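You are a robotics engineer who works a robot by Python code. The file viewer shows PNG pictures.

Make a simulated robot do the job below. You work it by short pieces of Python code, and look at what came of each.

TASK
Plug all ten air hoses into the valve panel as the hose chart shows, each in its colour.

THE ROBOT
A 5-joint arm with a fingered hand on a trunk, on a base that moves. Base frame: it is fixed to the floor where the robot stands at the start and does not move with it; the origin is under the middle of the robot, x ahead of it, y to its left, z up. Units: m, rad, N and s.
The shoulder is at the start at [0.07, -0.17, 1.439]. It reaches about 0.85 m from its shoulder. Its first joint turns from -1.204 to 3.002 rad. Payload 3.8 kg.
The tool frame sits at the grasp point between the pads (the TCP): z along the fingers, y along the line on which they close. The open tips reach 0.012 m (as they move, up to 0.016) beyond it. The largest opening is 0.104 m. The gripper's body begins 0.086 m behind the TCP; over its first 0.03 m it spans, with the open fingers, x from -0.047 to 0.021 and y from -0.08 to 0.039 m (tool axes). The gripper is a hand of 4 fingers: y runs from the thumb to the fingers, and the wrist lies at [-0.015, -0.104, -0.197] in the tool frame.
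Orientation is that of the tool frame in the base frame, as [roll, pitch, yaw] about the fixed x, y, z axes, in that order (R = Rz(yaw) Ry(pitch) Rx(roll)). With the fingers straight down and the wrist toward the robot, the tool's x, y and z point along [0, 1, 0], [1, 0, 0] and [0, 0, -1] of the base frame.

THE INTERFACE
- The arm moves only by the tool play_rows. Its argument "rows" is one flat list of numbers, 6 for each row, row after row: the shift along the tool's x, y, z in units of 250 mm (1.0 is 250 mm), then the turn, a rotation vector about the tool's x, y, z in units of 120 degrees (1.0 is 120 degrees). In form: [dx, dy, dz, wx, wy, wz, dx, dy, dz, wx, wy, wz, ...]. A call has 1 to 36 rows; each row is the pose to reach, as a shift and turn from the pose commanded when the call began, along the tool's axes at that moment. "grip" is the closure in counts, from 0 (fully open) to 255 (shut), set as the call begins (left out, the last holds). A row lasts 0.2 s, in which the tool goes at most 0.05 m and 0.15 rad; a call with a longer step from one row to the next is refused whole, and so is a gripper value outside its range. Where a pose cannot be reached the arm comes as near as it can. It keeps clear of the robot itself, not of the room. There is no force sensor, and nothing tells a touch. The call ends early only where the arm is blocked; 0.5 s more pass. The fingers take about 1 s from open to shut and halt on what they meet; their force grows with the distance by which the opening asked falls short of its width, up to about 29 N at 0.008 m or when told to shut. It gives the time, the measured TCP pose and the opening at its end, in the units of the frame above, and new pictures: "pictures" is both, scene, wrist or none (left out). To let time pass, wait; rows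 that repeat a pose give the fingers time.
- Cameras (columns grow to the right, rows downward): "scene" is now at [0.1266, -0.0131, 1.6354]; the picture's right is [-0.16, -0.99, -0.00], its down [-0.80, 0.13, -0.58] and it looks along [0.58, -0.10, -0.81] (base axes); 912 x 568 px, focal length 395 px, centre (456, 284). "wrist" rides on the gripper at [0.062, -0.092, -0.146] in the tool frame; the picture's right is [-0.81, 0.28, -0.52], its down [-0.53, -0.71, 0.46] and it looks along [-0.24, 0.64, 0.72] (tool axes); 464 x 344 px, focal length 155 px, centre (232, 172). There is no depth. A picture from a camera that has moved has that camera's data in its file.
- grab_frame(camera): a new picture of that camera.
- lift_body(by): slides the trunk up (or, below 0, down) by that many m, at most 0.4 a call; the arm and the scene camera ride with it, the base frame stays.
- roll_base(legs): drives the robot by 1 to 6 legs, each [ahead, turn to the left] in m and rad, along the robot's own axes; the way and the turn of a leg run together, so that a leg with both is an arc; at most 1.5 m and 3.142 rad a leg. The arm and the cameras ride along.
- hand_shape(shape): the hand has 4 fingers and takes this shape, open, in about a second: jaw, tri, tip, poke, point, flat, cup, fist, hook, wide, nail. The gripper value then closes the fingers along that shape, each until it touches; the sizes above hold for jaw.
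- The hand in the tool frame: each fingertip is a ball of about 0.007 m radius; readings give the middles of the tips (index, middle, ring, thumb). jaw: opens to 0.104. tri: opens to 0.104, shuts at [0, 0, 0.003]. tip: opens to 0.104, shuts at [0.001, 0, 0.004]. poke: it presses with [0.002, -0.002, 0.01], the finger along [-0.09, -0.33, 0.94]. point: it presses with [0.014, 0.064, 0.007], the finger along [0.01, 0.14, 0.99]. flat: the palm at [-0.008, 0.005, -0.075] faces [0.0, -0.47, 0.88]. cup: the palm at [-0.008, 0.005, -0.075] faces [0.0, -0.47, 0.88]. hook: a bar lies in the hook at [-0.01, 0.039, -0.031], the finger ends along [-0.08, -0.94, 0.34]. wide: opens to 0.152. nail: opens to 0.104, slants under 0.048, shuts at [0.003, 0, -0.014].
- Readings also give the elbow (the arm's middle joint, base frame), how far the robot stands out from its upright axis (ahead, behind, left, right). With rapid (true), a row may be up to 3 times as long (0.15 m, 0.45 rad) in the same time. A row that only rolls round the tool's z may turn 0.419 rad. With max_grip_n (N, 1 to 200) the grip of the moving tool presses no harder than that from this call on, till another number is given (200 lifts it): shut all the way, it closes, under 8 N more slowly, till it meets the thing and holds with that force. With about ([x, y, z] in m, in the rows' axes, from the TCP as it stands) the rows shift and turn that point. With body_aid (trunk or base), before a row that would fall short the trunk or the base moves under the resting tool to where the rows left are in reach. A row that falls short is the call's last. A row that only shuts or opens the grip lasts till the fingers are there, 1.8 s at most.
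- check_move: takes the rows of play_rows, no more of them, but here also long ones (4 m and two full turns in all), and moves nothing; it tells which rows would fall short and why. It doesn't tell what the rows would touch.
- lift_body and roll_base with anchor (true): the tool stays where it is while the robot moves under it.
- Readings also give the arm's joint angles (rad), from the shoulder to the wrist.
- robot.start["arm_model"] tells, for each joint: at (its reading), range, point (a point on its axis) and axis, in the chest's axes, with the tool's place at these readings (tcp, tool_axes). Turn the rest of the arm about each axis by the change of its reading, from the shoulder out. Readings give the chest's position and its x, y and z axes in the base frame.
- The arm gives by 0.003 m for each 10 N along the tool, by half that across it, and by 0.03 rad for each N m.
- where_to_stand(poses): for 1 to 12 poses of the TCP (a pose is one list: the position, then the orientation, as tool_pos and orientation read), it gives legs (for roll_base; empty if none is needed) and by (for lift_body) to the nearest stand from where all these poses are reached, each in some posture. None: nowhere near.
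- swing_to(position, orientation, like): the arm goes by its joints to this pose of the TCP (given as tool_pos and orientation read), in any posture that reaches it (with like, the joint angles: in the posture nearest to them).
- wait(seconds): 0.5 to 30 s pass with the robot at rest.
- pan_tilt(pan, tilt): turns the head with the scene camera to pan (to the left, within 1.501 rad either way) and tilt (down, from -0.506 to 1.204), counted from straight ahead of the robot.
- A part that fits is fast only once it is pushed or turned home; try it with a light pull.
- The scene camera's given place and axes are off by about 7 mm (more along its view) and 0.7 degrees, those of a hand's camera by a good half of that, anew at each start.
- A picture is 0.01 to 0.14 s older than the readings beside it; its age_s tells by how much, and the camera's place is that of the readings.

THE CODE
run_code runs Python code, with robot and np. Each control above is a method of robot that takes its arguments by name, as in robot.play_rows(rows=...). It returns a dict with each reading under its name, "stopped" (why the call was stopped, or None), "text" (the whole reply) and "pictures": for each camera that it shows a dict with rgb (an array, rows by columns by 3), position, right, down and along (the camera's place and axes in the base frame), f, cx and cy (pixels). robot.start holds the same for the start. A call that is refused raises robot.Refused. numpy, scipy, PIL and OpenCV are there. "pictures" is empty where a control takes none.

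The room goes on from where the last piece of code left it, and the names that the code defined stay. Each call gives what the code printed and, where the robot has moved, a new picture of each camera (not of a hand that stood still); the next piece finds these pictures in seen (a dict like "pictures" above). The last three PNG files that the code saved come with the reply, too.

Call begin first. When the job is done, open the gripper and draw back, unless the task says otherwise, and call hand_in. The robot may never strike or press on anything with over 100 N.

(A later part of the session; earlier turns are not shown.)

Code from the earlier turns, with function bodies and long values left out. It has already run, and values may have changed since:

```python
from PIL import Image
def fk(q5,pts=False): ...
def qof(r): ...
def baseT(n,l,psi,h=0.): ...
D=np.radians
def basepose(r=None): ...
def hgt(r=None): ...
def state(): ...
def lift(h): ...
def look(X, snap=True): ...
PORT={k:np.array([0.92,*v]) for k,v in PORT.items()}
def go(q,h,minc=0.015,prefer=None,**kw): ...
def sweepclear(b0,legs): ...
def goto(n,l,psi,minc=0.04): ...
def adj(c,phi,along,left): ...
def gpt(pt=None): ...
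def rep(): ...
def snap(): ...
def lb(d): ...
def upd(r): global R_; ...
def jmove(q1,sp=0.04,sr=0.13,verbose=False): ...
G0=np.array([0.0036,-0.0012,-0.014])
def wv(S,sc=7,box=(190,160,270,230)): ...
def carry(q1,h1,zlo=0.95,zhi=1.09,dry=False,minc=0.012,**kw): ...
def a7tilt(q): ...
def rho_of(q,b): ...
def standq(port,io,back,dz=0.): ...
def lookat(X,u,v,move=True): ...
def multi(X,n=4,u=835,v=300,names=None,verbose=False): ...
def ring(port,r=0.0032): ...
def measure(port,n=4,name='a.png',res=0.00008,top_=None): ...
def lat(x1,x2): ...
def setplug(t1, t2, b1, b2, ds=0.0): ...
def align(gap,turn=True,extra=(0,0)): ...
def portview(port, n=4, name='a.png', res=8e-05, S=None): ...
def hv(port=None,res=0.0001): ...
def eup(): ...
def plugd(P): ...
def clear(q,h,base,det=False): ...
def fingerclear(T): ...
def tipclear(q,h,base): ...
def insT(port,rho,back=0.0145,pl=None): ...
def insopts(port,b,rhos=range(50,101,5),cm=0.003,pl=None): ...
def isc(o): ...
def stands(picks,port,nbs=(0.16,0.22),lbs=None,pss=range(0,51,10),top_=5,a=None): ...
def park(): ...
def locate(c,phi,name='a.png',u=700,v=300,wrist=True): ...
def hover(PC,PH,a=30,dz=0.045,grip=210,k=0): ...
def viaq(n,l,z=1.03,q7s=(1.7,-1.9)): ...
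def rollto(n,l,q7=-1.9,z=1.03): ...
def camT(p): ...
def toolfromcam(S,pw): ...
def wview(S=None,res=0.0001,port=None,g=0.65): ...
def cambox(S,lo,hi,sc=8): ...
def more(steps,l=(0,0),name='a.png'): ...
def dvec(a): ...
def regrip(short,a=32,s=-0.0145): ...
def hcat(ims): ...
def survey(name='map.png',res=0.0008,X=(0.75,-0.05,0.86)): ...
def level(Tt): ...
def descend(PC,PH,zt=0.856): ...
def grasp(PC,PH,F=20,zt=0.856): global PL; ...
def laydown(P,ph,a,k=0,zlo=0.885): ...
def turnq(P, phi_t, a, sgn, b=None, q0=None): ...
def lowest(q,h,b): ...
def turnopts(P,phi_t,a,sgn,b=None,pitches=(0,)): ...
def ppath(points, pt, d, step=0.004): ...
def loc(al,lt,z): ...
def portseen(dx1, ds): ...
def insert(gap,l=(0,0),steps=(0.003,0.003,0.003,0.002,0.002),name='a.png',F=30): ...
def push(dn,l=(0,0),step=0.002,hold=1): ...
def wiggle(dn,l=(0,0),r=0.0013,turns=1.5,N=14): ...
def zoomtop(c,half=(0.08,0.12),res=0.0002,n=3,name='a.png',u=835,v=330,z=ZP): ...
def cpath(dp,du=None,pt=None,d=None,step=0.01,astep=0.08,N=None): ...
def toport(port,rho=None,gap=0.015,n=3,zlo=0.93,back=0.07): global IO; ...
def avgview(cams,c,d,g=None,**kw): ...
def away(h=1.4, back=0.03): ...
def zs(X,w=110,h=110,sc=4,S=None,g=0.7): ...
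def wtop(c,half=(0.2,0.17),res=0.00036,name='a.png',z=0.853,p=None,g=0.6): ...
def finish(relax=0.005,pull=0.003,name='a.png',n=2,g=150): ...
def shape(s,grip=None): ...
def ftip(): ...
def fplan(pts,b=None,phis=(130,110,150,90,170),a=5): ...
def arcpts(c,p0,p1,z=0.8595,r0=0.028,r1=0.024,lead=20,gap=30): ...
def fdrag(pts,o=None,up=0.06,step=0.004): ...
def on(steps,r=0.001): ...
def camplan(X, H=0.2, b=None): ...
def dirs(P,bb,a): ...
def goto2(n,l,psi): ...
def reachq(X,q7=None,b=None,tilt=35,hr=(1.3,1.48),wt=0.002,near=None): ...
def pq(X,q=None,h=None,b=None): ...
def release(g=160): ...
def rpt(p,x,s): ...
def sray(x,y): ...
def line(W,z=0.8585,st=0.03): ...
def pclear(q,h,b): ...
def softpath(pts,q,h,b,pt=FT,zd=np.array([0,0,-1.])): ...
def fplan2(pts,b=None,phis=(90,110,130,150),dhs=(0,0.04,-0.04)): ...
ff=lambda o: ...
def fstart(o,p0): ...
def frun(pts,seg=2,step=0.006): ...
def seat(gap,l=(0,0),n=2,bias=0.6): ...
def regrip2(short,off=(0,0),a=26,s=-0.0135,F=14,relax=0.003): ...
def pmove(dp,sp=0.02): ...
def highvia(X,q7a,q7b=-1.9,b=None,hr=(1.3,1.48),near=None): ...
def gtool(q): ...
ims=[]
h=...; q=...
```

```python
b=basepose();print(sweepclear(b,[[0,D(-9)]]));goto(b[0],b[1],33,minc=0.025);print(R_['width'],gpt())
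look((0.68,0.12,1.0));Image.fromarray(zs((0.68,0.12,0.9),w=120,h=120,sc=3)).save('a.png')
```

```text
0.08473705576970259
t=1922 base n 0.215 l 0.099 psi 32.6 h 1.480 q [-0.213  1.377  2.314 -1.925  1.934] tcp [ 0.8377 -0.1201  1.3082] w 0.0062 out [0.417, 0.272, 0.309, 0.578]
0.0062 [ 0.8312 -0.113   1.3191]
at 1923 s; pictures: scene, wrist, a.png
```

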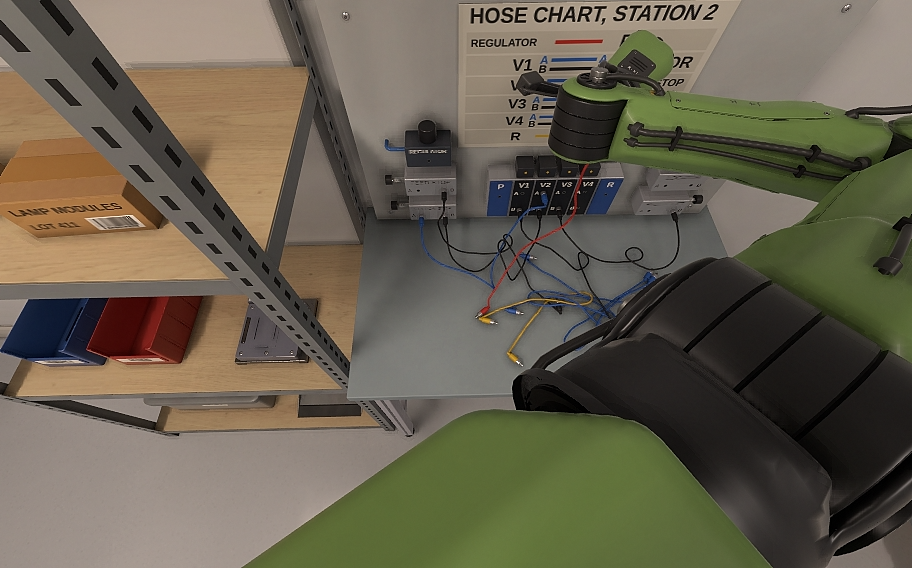

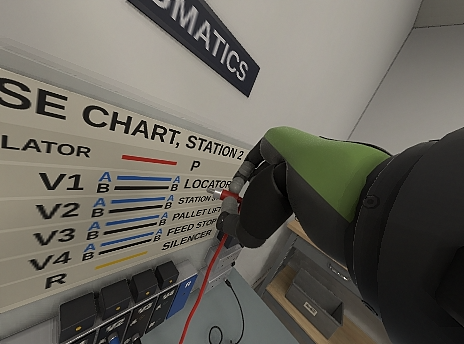

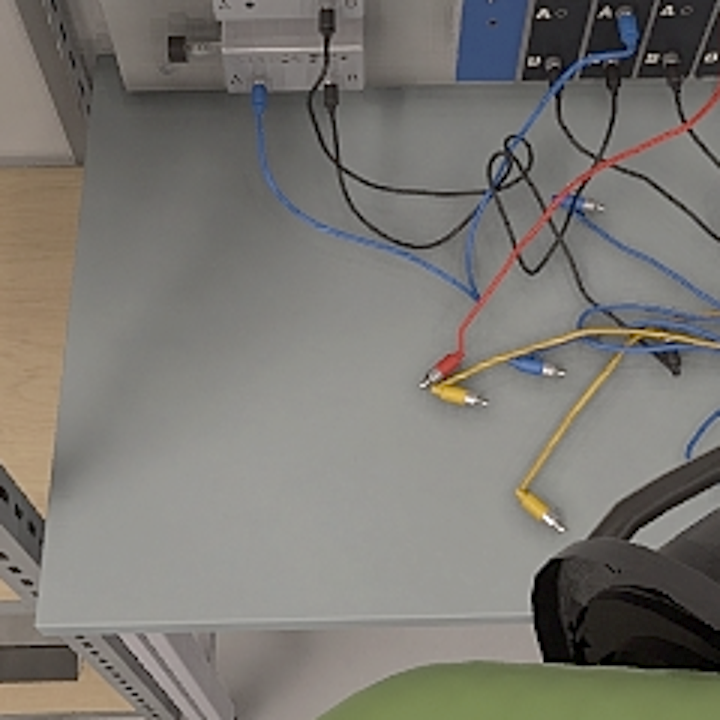

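```python
def W(n=5):
    return float(np.mean([robot.wait(seconds=0.5)['width'] for i in range(1)]+[R_['width']]))
q,h=viaq(0.73,0.06,1.1,(qof(R_)[4],-1.9));q[4]=qof(R_)[4]
q0=qof(R_);print([np.round((baseT(*basepose(),hgt())@fk(q0+(q-q0)*t)@np.r_[G0,1])[:3],2).tolist() for t in np.linspace(0,1,6)])
print(carry(q,h,zlo=1.03,zhi=1.4,sp=0.03,sr=0.11));rep();i0=wv(snap(),5);j0=zs((0.7,0.1,0.93),w=100,h=100,sc=3)
q[4]=-1.9;print(jmove(q,sp=0.03,sr=0.13));rep()
hcat([i0,wv(snap(),5)]).save('b.png');hcat([j0,zs((0.7,0.1,0.93),w=100,h=100,sc=3)]).save('a.png')
```

```text
via [-1.05  2.3   2.   -0.1   0.  ] h 1.47 [0.74   0.0662 1.0976] tilt 22
[[0.83, -0.11, 1.32], [0.86, -0.07, 1.3], [0.87, -0.02, 1.26], [0.84, 0.02, 1.21], [0.79, 0.05, 1.15], [0.7, 0.06, 1.1]]
True
G [0.7028 0.0587 1.0895] phi 156.9 pitch -22.7 ytilt -15.9 h 1.469 w 0.0052 tips [ 0.0037  0.008  -0.0133  0.0039 -0.0117 -0.0149] tipz [1.0863 1.0933]
True
G [0.7472 0.0972 1.1099] phi 30.3 pitch -7.6 ytilt -56.2 h 1.468 w 0.0047 tips [ 0.0037  0.008  -0.0133  0.0032 -0.0121 -0.0158] tipz [1.1019 1.1199]
at 1938 s; pictures: scene, wrist, b.png, a.png
```

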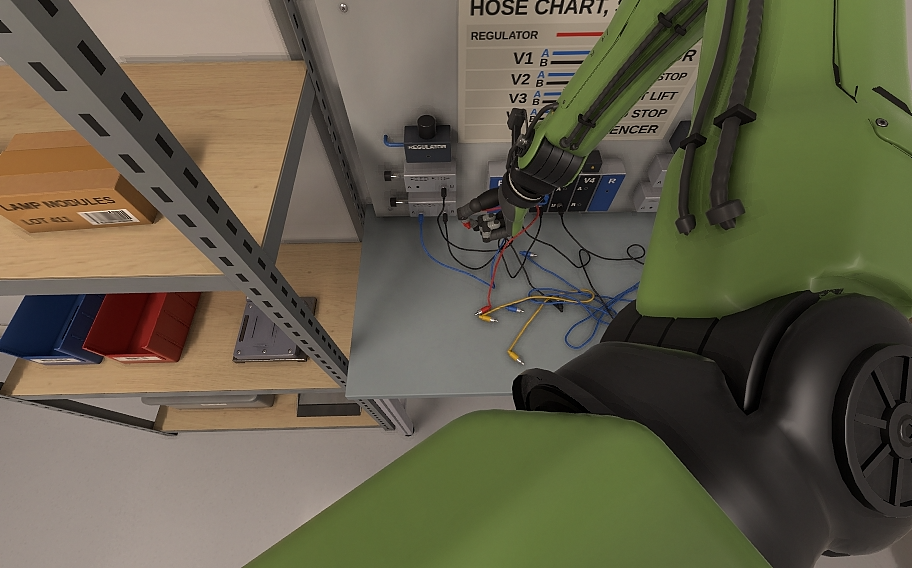

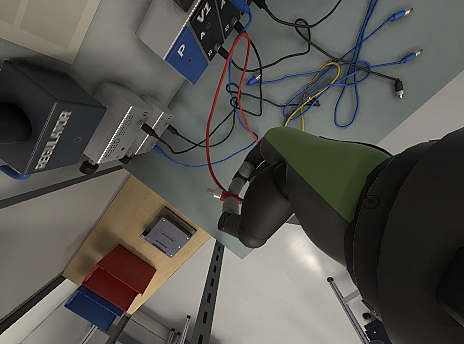

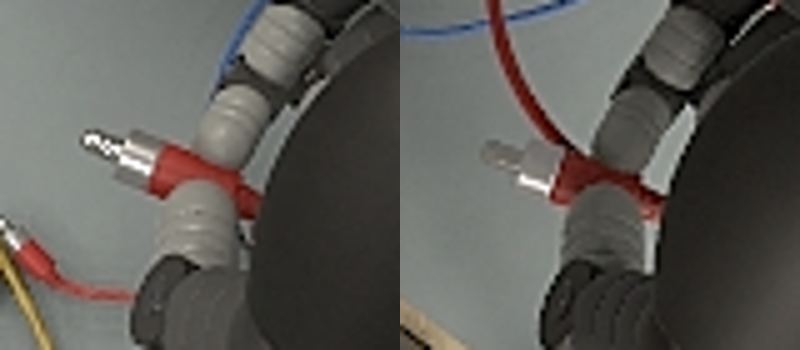

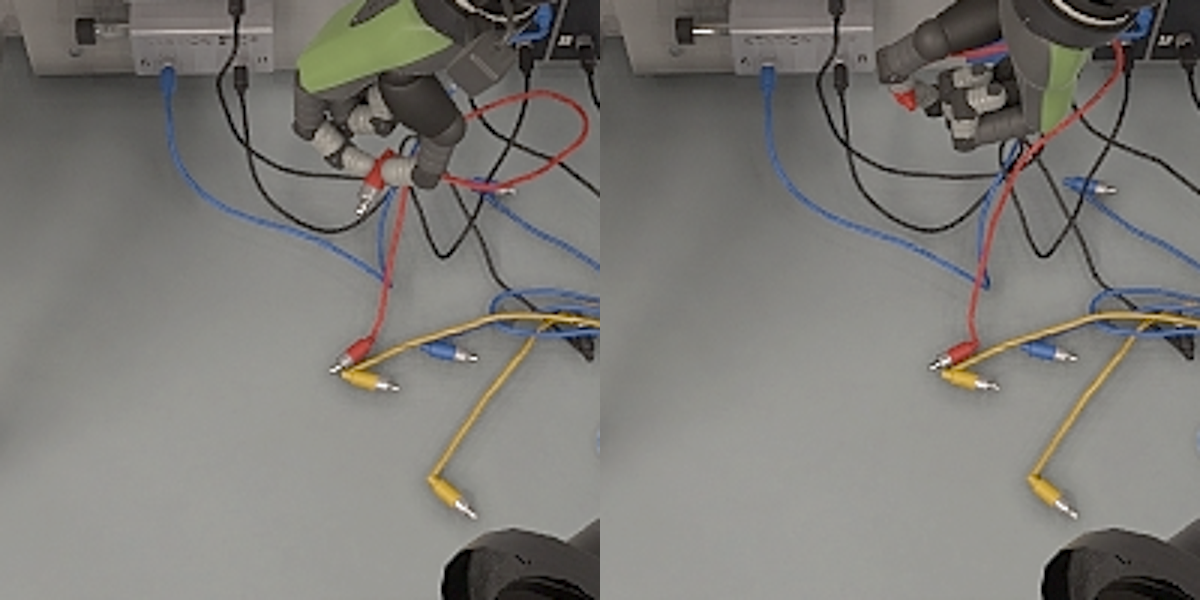

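```python
q[4]=1.7;print(jmove(q,sp=0.03,sr=0.13));rep()
print(dirs((0.62,0.22),basepose(),30),dirs((0.64,0.18),basepose(),30),dirs((0.58,0.16),basepose(),30))
Image.fromarray(zs((0.8,0.02,0.95),w=100,h=100,sc=4)).save('a.png')
```

```text
True
G [0.7053 0.0512 1.0866] phi 169.6 pitch -28.1 ytilt -15.2 h 1.469 w 0.0047 tips [ 0.0037  0.008  -0.0133  0.0032 -0.0121 -0.0158] tipz [1.0835 1.0912]
[] [] []
at 1945 s; pictures: scene, wrist, a.png
```

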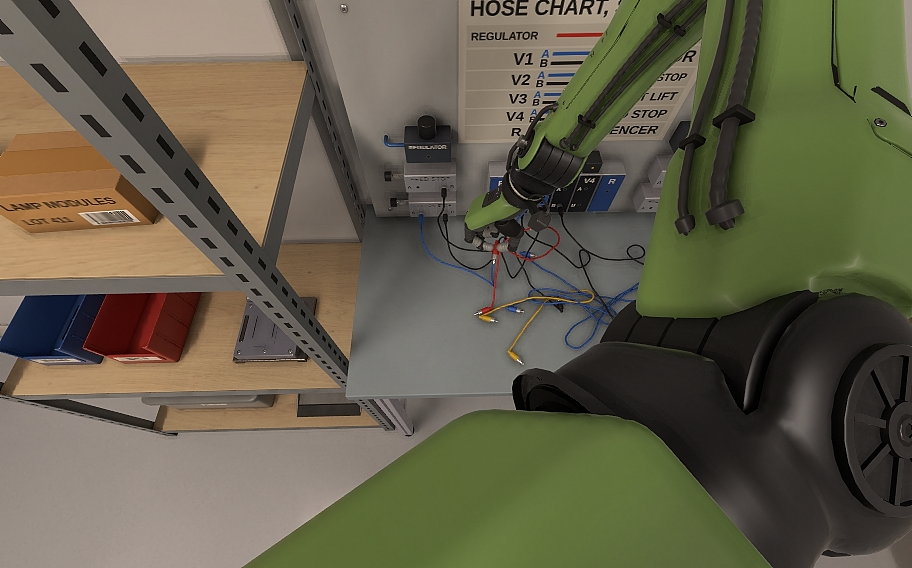

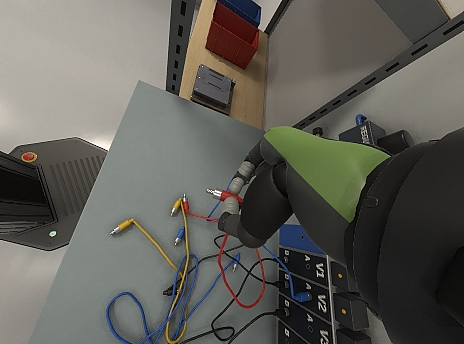

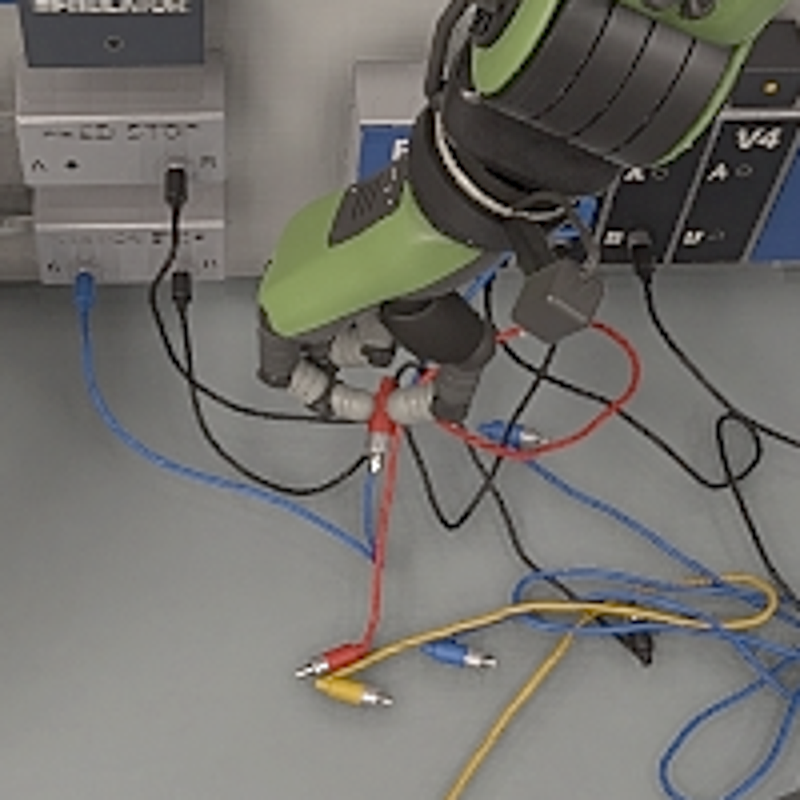

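```python
b=basepose()
for ps_ in (40,45,50):
    bb=(b[0],b[1],D(ps_));I=insopts('P',bb,range(65,86,5))
    print(ps_,dirs((0.62,0.2),bb,30),dirs((0.58,0.14),bb,30),[(o['rho'],round(o['vis'],1),round(o['m'],2),round(float(o['s']),3),round(float(o['h']),2)) for o in I])
```

```text
40 [140, 150, 160] [130, 140, 150, 160, 170, 180, 190, 200, 210] [(65, -0.4, 0.15, 0.106, 1.35), (70, 4.7, 0.22, 0.105, 1.34), (75, 8.4, 0.28, 0.105, 1.33), (80, 8.6, 0.34, 0.106, 1.32), (85, 8.8, 0.39, 0.106, 1.31)]
45 [130, 140, 150, 160, 170, 180, 190] [110, 120, 130, 140, 150, 160, 170, 180, 190, 200, 210, 220] [(65, 4.8, 0.14, 0.106, 1.38), (70, 6.6, 0.2, 0.106, 1.37), (75, 6.7, 0.26, 0.106, 1.36), (80, 6.8, 0.32, 0.107, 1.36), (85, 7.0, 0.37, 0.109, 1.35)]
50 [120, 130, 140, 150, 160, 170, 180, 190, 200, 210, 220, 230] [110, 120, 130, 140, 150, 160, 170] [(65, 5.0, 0.13, 0.106, 1.41), (70, 5.1, 0.19, 0.107, 1.4), (75, 5.2, 0.25, 0.108, 1.4), (80, 5.3, 0.31, 0.109, 1.39), (85, 5.3, 0.37, 0.11, 1.39)]
at 1945 s; pictures: none, as the robot has not moved
```

```python
goto2(b[0],b[1],45);print(R_['width'])
laydown((0.61,0.2),150,30,zlo=0.9)
locate((0.61,0.2),150,u=560,v=300)
```

```text
t=1946 base n 0.215 l 0.098 psi 45.1 h 1.470 q [-1.056  2.302  2.004 -0.108  1.693] tcp [0.7076 0.1551 1.0722] w 0.0047 out [0.46, 0.272, 0.309, 0.5]
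0.0047
NOTE: ["out of reach, approached as far as the arm can: row 8 (row 8: the arm can't take that pose from this posture; short by 0.01 m and 0.052 rad)"]
G [0.6084 0.2028 0.8602] phi 150.0 pitch 0.1 ytilt 0.2 h 1.171 w 0.0049 tips [ 0.0052  0.0084 -0.015   0.0034 -0.0123 -0.0153] tipz [0.8619 0.8612]
at 1959 s; pictures: scene, wrist, a.png
```

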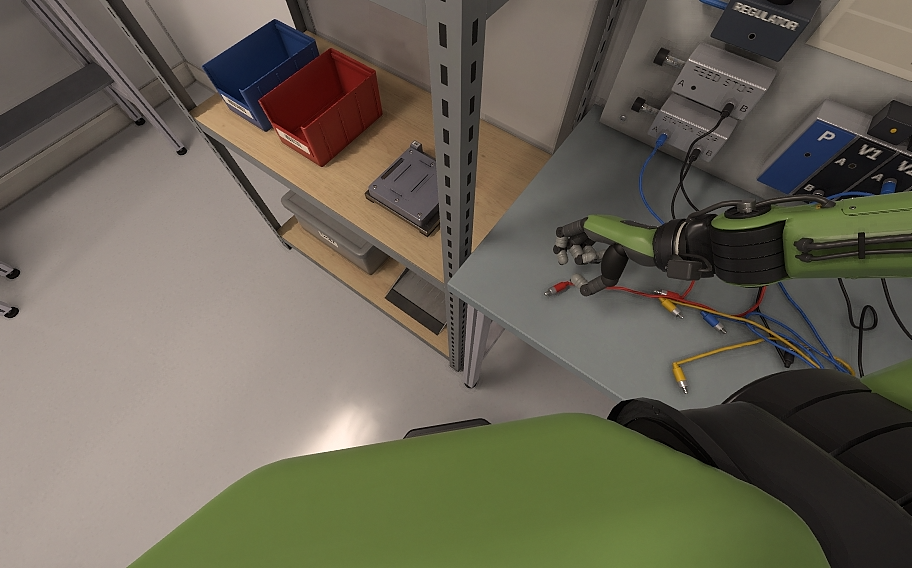

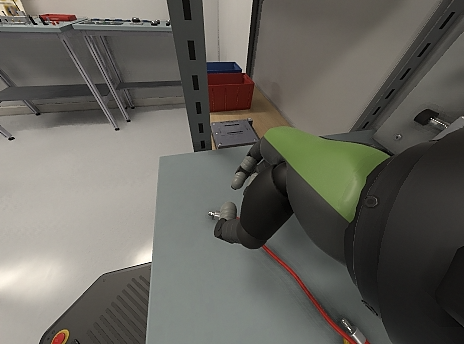

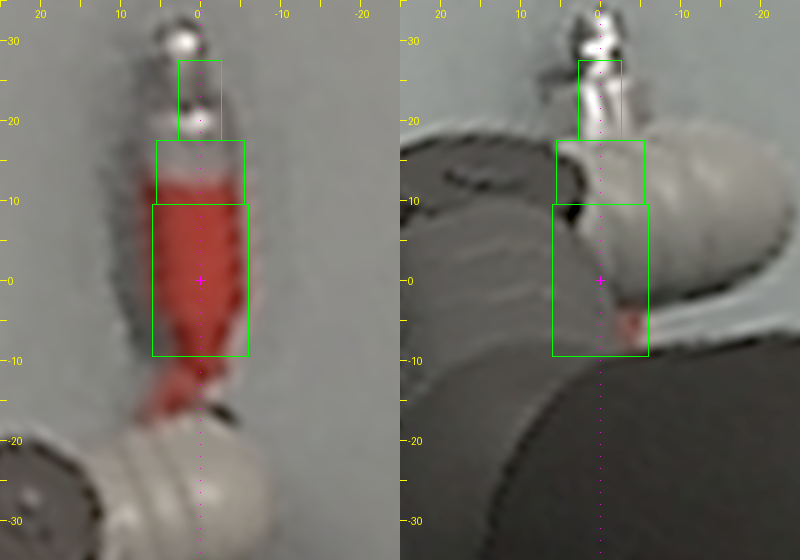

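```python
PC=adj((0.61,0.2),150,4.8,0.2);PH=152
print(grasp(PC,PH,20,0.8552))
Image.open('a.png').save('b.png')
q,h=viaq(0.77,0.16,1.05,(qof(R_)[4],-1.9));q[4]=qof(R_)[4]
lift(hgt()+0.08)
print(carry(q,h,zlo=0.96,zhi=1.12,sp=0.03,sr=0.11));rep();j0=zs((0.72,0.1,0.93),w=100,h=100,sc=3)
q[4]=-1.9;print(jmove(q,sp=0.03,sr=0.13));rep()
hcat([j0,zs((0.72,0.1,0.93),w=100,h=100,sc=3),wv(snap(),5)]).save('a.png')
```

```text
G [0.6071 0.2025 0.8573] phi 151.7 pitch -0.2 ytilt -0.2 h 1.166 w 0.0199 tips [ 0.0026  0.0164 -0.0147  0.0033 -0.0167 -0.0151] tipz [0.8574 0.8582]
G [0.607  0.2029 0.8575] phi 151.7 pitch -0.2 ytilt -0.1 h 1.166 w 0.0113 tips [ 0.0039  0.0113 -0.0139  0.0023 -0.0125 -0.0161] tipz [0.8576 0.8587]
G [0.6062 0.2024 0.8888] phi 151.7 pitch -0.2 ytilt -0.2 h 1.199 w 0.0062 tips [ 0.0044  0.0088 -0.0142  0.0034 -0.0114 -0.0151] tipz [0.8894 0.8897]
True
via [-1.05  2.2   1.9   0.    0.  ] h 1.43 [0.7599 0.1593 1.05  ] tilt 24
True
G [0.7281 0.1499 1.042 ] phi 163.5 pitch -20.3 ytilt -14.4 h 1.427 w 0.0061 tips [ 0.0044  0.0088 -0.0142  0.0042 -0.0126 -0.0144] tipz [1.0399 1.0453]
True
G [0.7677 0.1924 1.0648] phi 38.1 pitch -8.0 ytilt -58.7 h 1.428 w 0.0059 tips [ 0.0026  0.0096 -0.0138  0.0018 -0.0121 -0.0153] tipz [1.0554 1.0746]
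at 1978 s; pictures: scene, wrist, b.png, a.png
```

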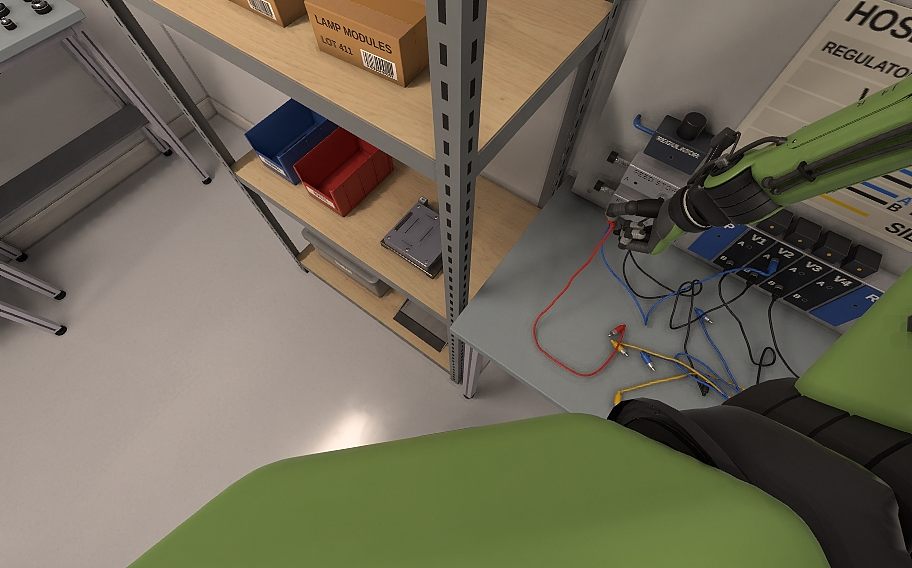

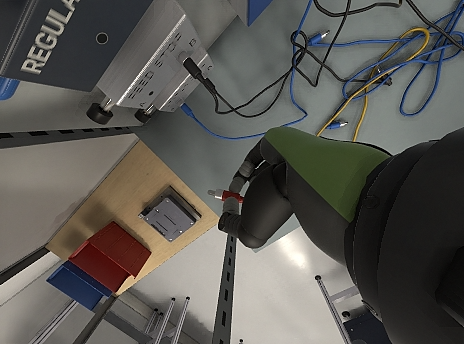

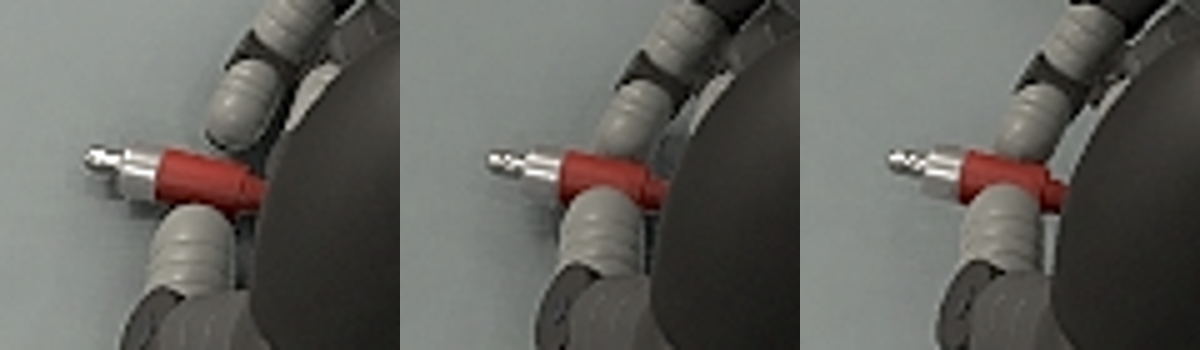

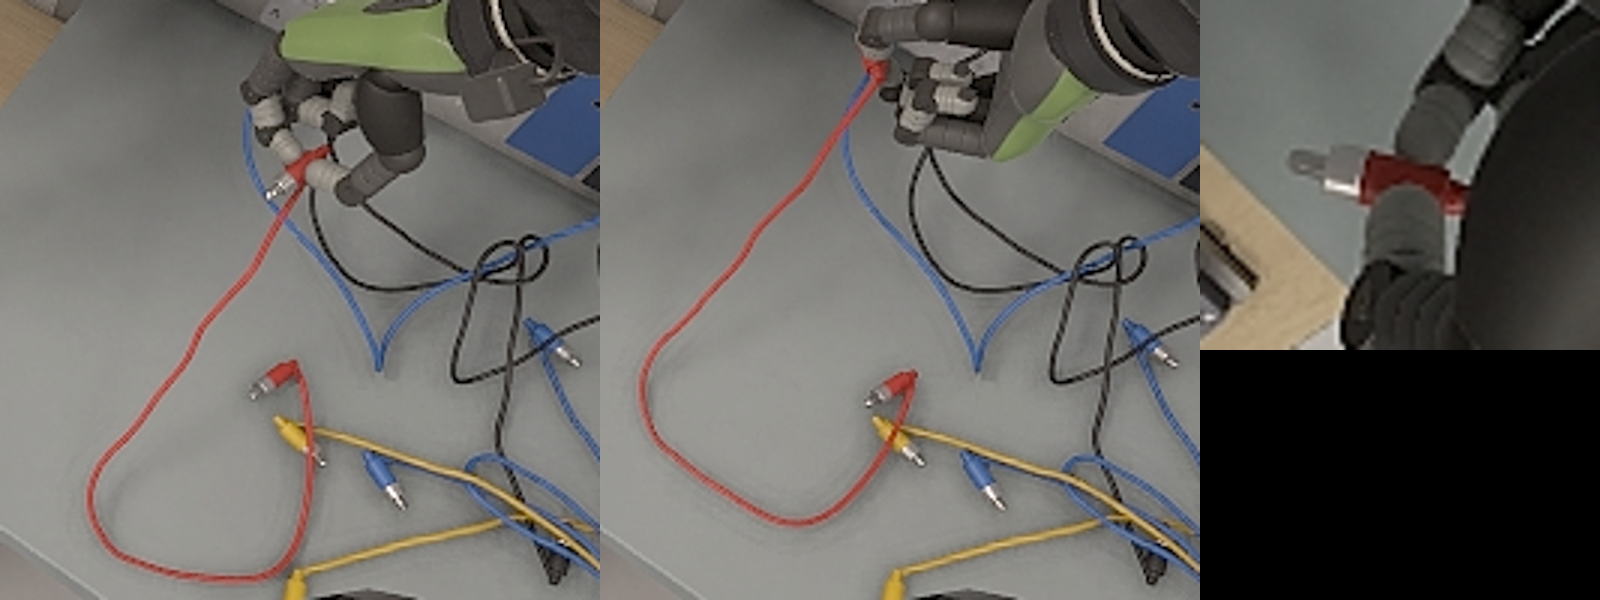

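```python
im=toport('P',70,gap=0.012,zlo=0.98)
```

```text
rho=70 q=[-0.95  1.66  1.49  0.19 -1.88] h=1.37 c=0.009 fc=0.002 vis=6.642 m=0.201 s=0.106
rho 83
tip gap 11.3 mm; port at x1 2.0 x2 2.0; dir [ 1.     -0.001  -0.0024] e [-0.6125 -0.7905] [-0.9608  0.2773] reg shift [ 0.4 -0.3  1.3] w 0.0053
at 1987 s; pictures: scene, wrist, a.png
```

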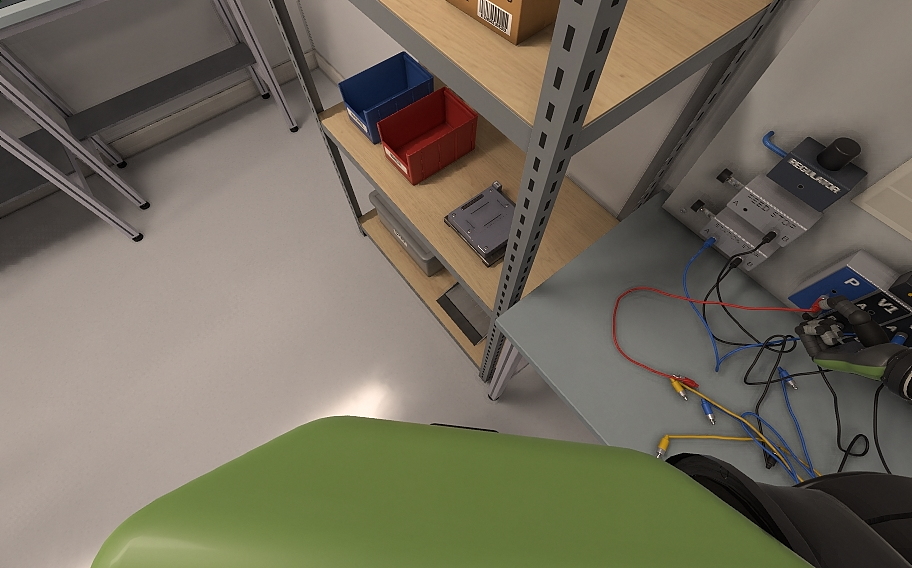

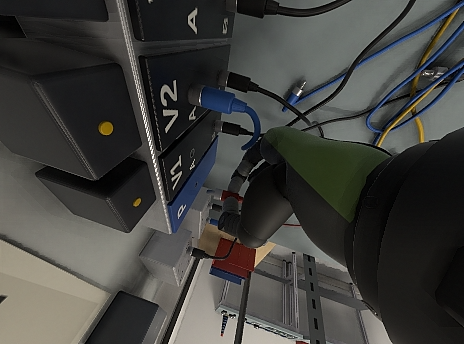

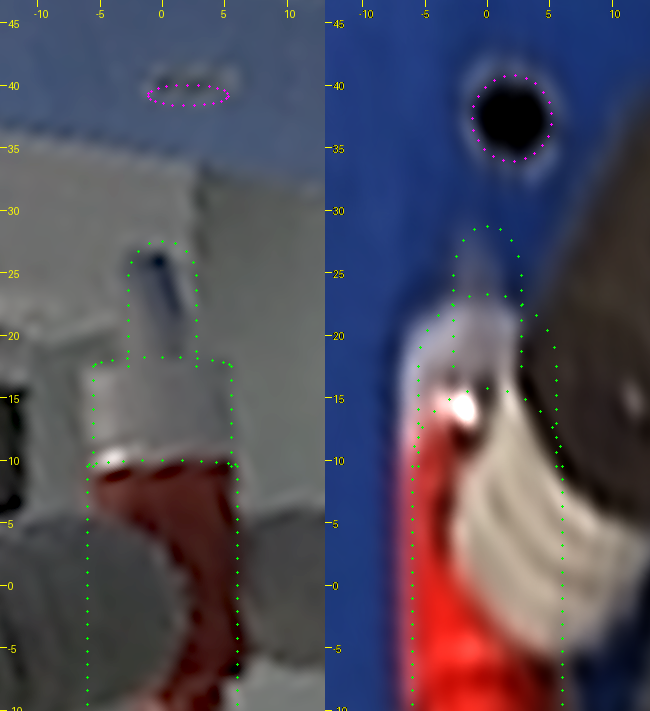

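```python
setplug(-0.5,-1.0,0.2,-1.1,-0.3);portseen(0.4,0.6);align(0.003);print('rho',rho_of(qof(R_),basepose()),clear(qof(R_),hgt(),basepose(),True));im=measure('P',2)
```

```text
plug in hand [ 0.0029 -0.0015 -0.0102] a 24.1 b -2.3
move [ 9.2 -3.4 -1.1]
rho 77.9445097989529 (0.0226, 'plug', 6)
tip gap 2.8 mm; port at x1 -2.2 x2 -0.2; dir [ 1.     -0.0038  0.0017] e [-0.6845 -0.7291] [-0.9609  0.2769] reg shift [ 0.8 -0.2 -0.3] w 0.0053
at 1990 s; pictures: scene, wrist, a.png
```

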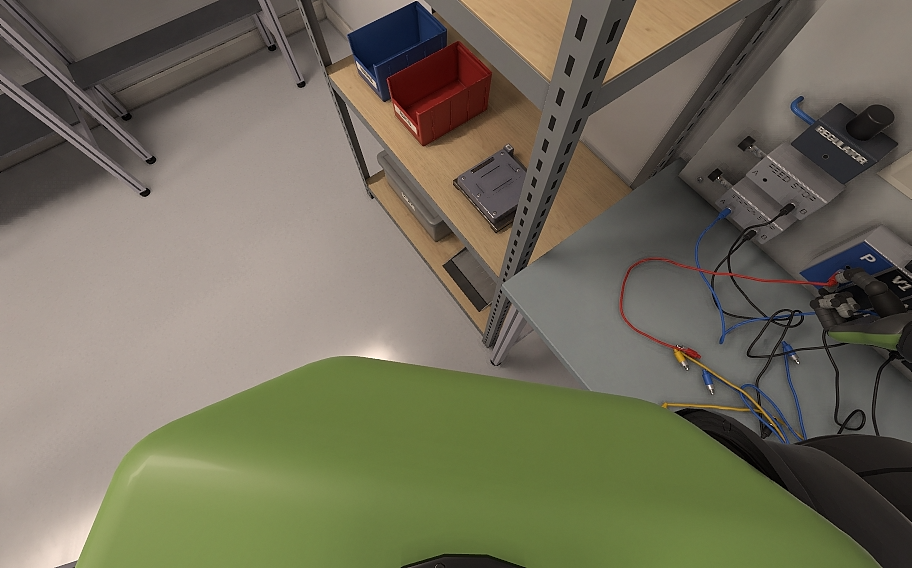

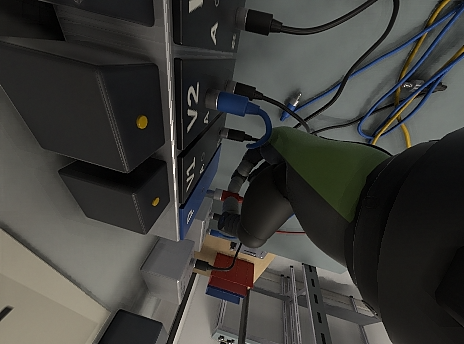

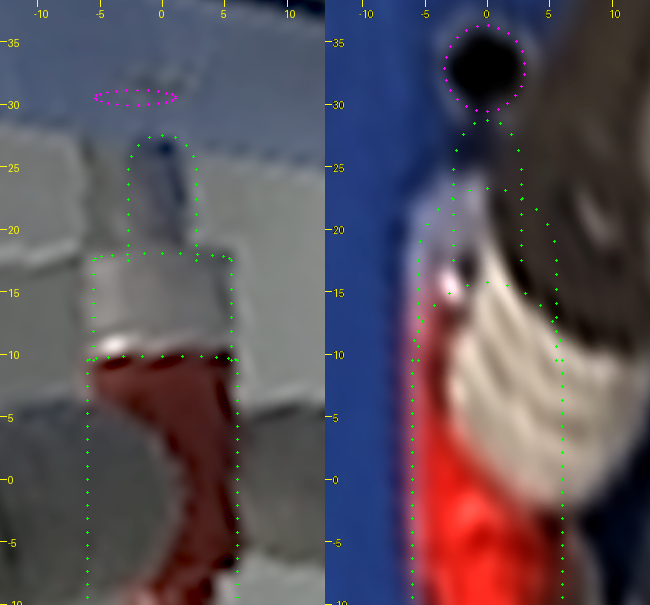

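```python
seat(0.0038,(-0.3,0.6),3)
```

```text
push 4.3 -> tip [ 1.5 -1.3 -0.9] w 0.0054
wiggle 3.5 -> tip [ 4.5 -0.3  0.5] w 0.0038
wiggle 3.0 -> tip [ 7.  -2.2  0.4] w 0.0037
wiggle 3.0 -> tip [ 6.2 -0.7  0.2] w 0.0037
(0.0131, 'plug', 6) rho 72
at 2003 s; pictures: scene, wrist, a.png
```

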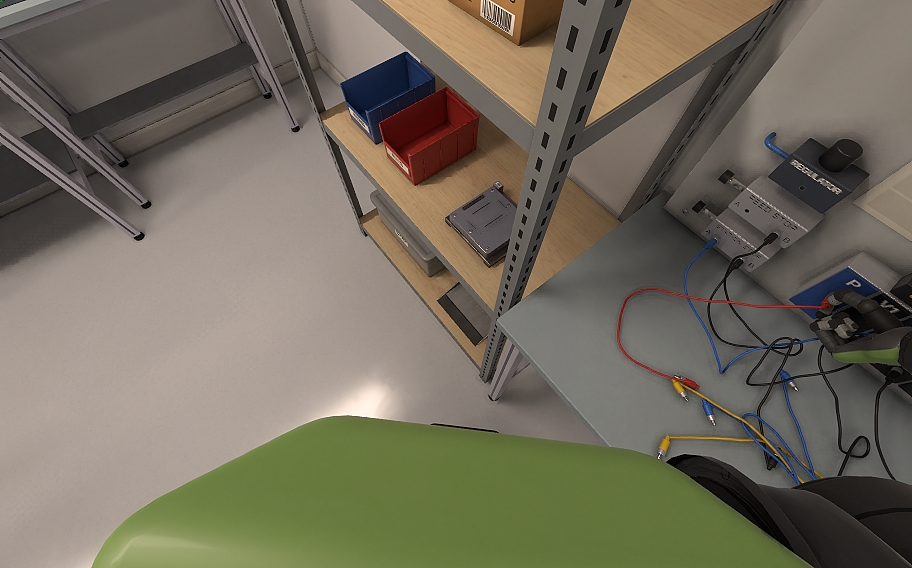

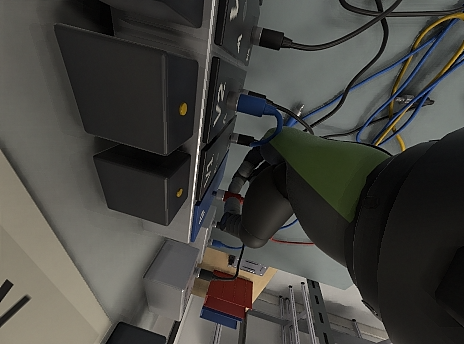

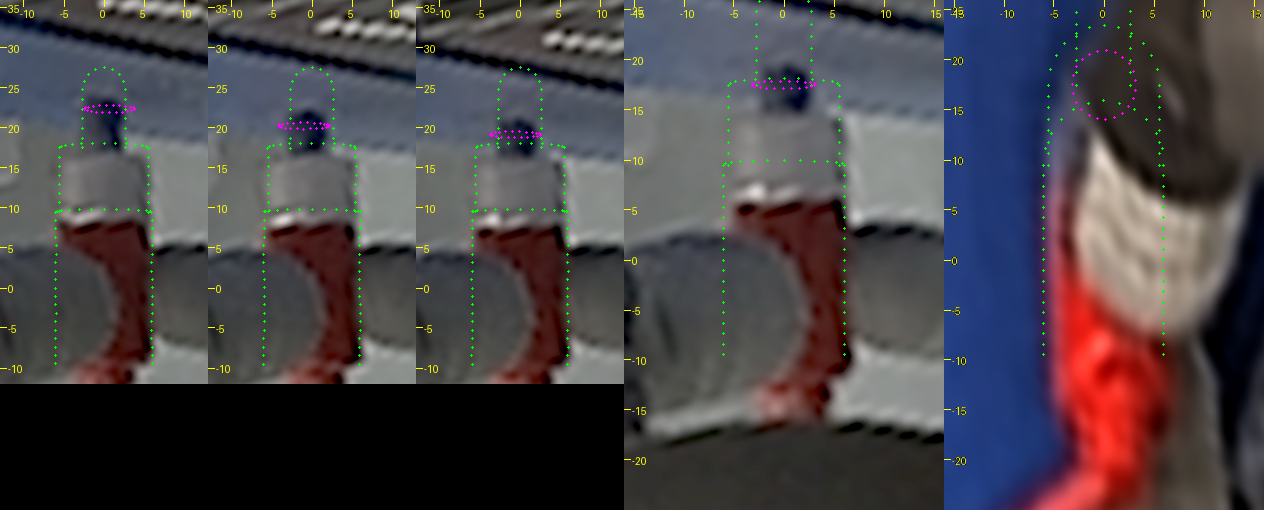

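```python
on([(3,(-0.8,-0.3)),(3,(-0.3,0)),(2.5,(0,0))])
```

```text
wiggle 3.0 -> tip [ 9.2 -1.6 -0.3] w 0.0042
wiggle 3.0 -> tip [12.7 -2.4  0.5] w 0.004
wiggle 2.5 -> tip [13.7 -2.   0.7] w 0.004
(0.0087, 'plug', 6) rho 70
at 2016 s; pictures: scene, wrist, a.png
```

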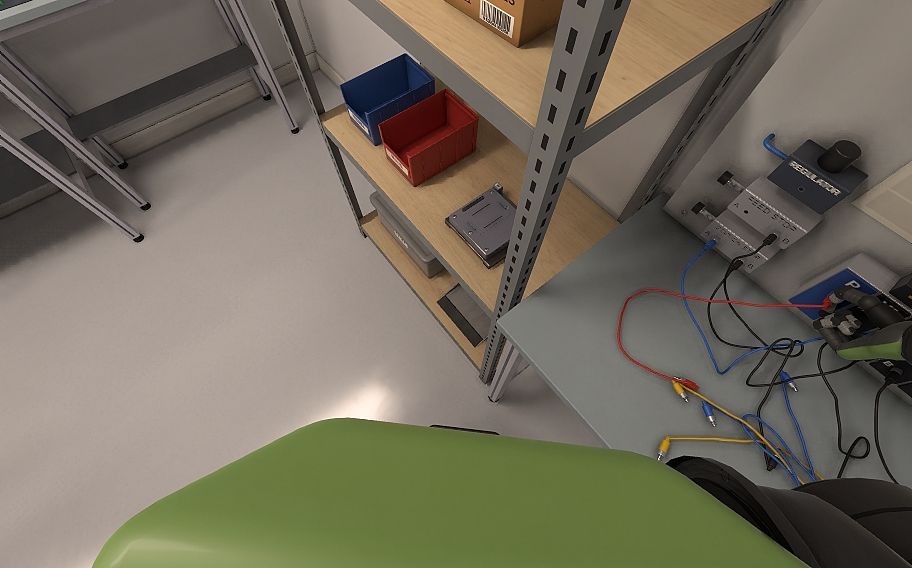

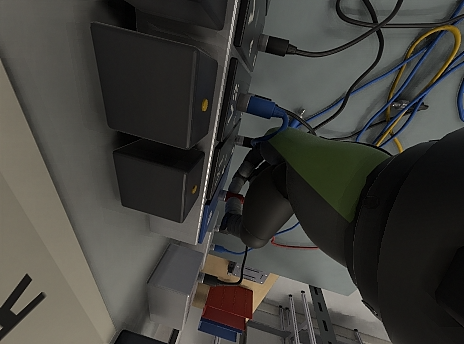

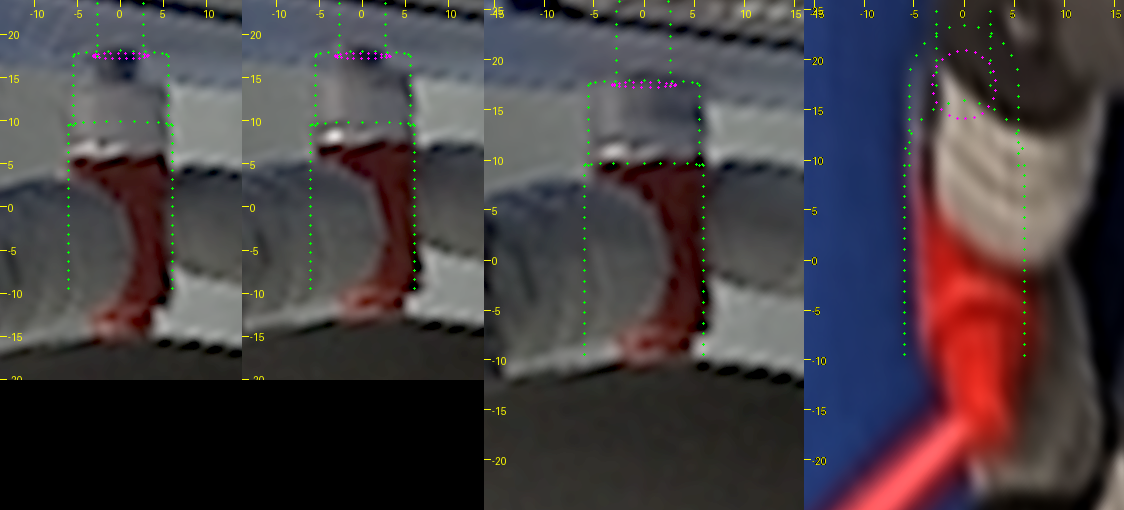

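```python
on([(1.5,(-0.6,-0.6)),(1.5,(0,0))])
```

```text
wiggle 1.5 -> tip [14.7 -0.8 -0.3] w 0.004
wiggle 1.5 -> tip [15.  -0.4 -0.5] w 0.0044
(0.0095, 'plug', 6) rho 68
at 2025 s; pictures: scene, wrist, a.png
```

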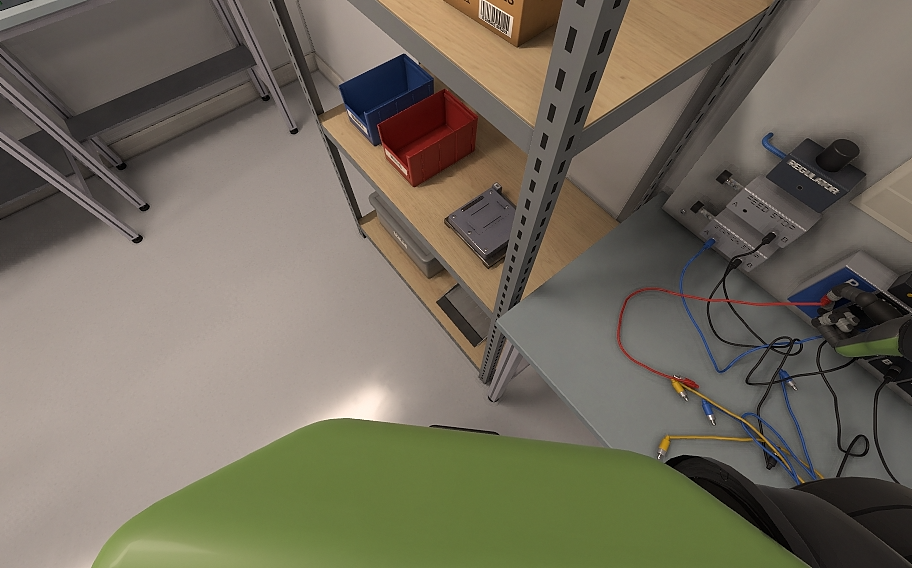

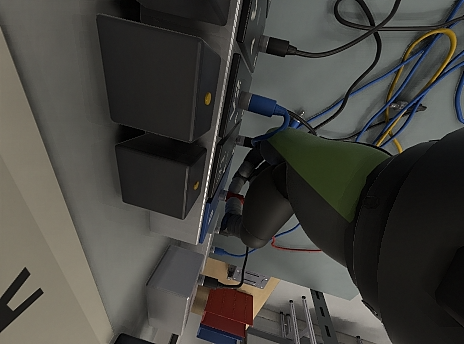

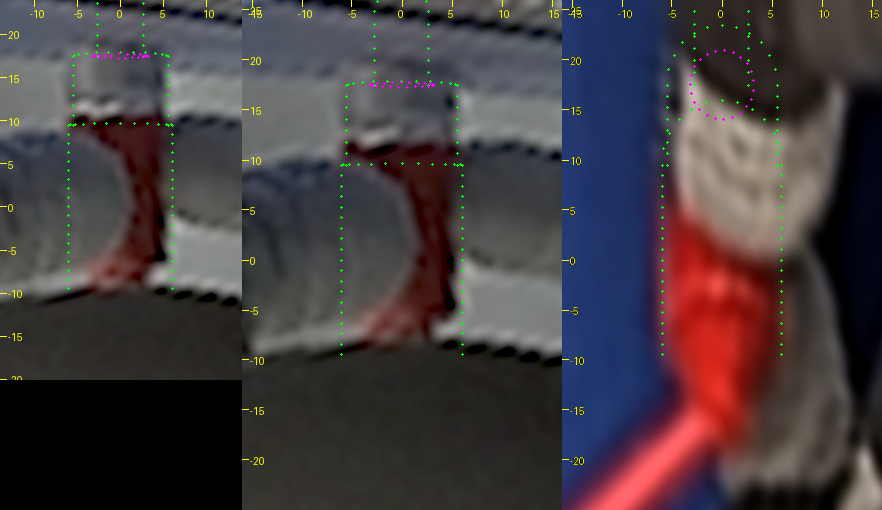

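```python
finish(0.005,g=165)
Image.fromarray(zs(PORT['P']-[0.04,0,0],w=70,h=70,sc=5)).save('b.png')
```

```text
push -5.0 -> tip [14.8 -0.6 -0.4] w 0.004
push -3.0 -> tip [14.4 -0.8  1.5] w 0.0033
push -1.0 -> tip [13.8 -0.2 -0.3] w 0.0036
push 2.1 -> tip [13.7 -1.6  0. ] w 0.0033
base retreat
at 2036 s; pictures: scene, wrist, a.png, b.png
```

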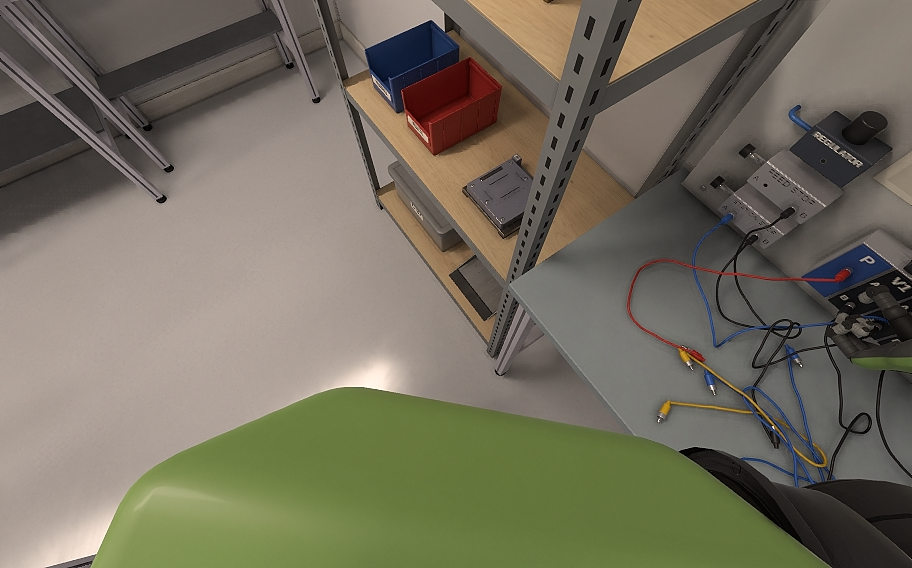

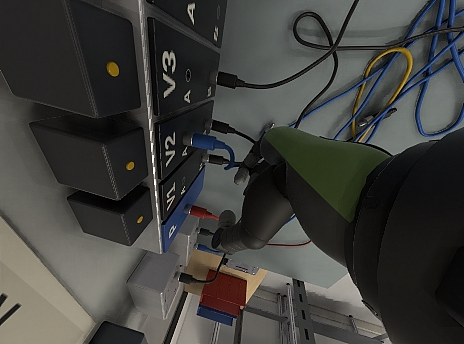

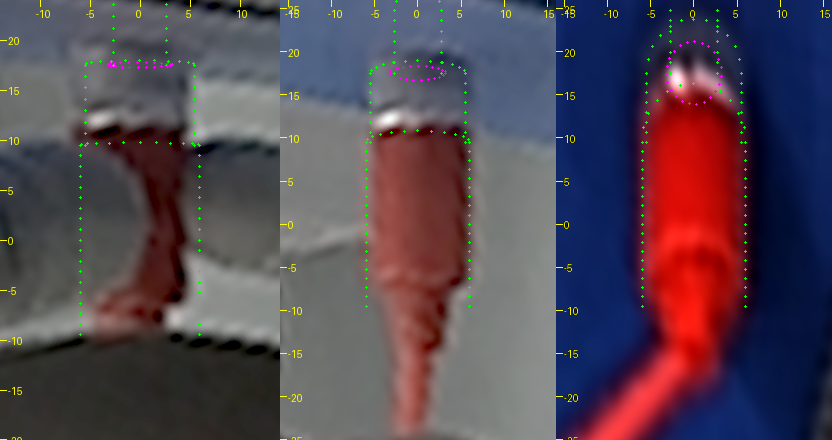

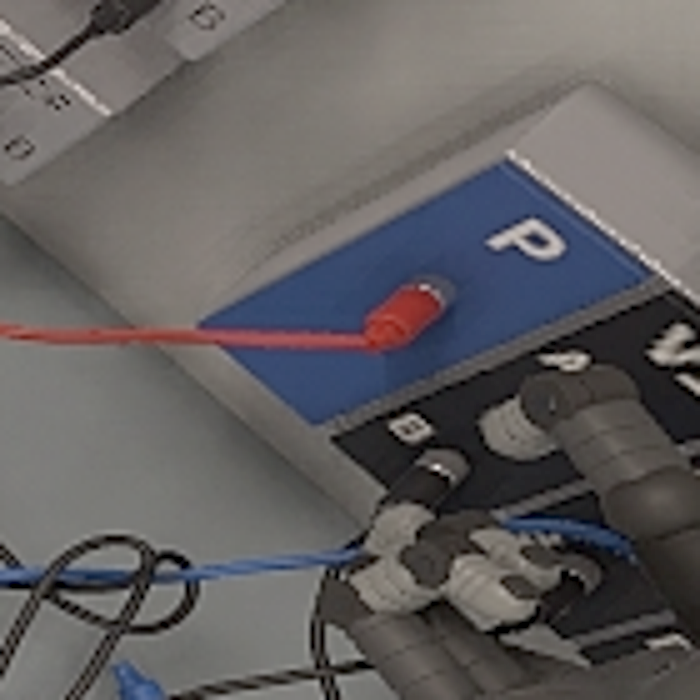

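```python
pmove([-0.035,0,0.0]);i0=zs(gpt(),w=70,h=70,sc=4);lb(0.04);i1=zs(gpt(),w=70,h=70,sc=4);hcat([i0,i1]).save('a.png');state()
```

```text
t=2038 base n 0.179 l 0.065 psi 44.9 h 1.411 q [-0.92   1.557  1.398  0.543 -1.85 ] tcp [ 0.8296 -0.0112  1.0234] w 0.0371 out [0.412, 0.272, 0.309, 0.663]
at 2038 s; pictures: scene, wrist, a.png
```

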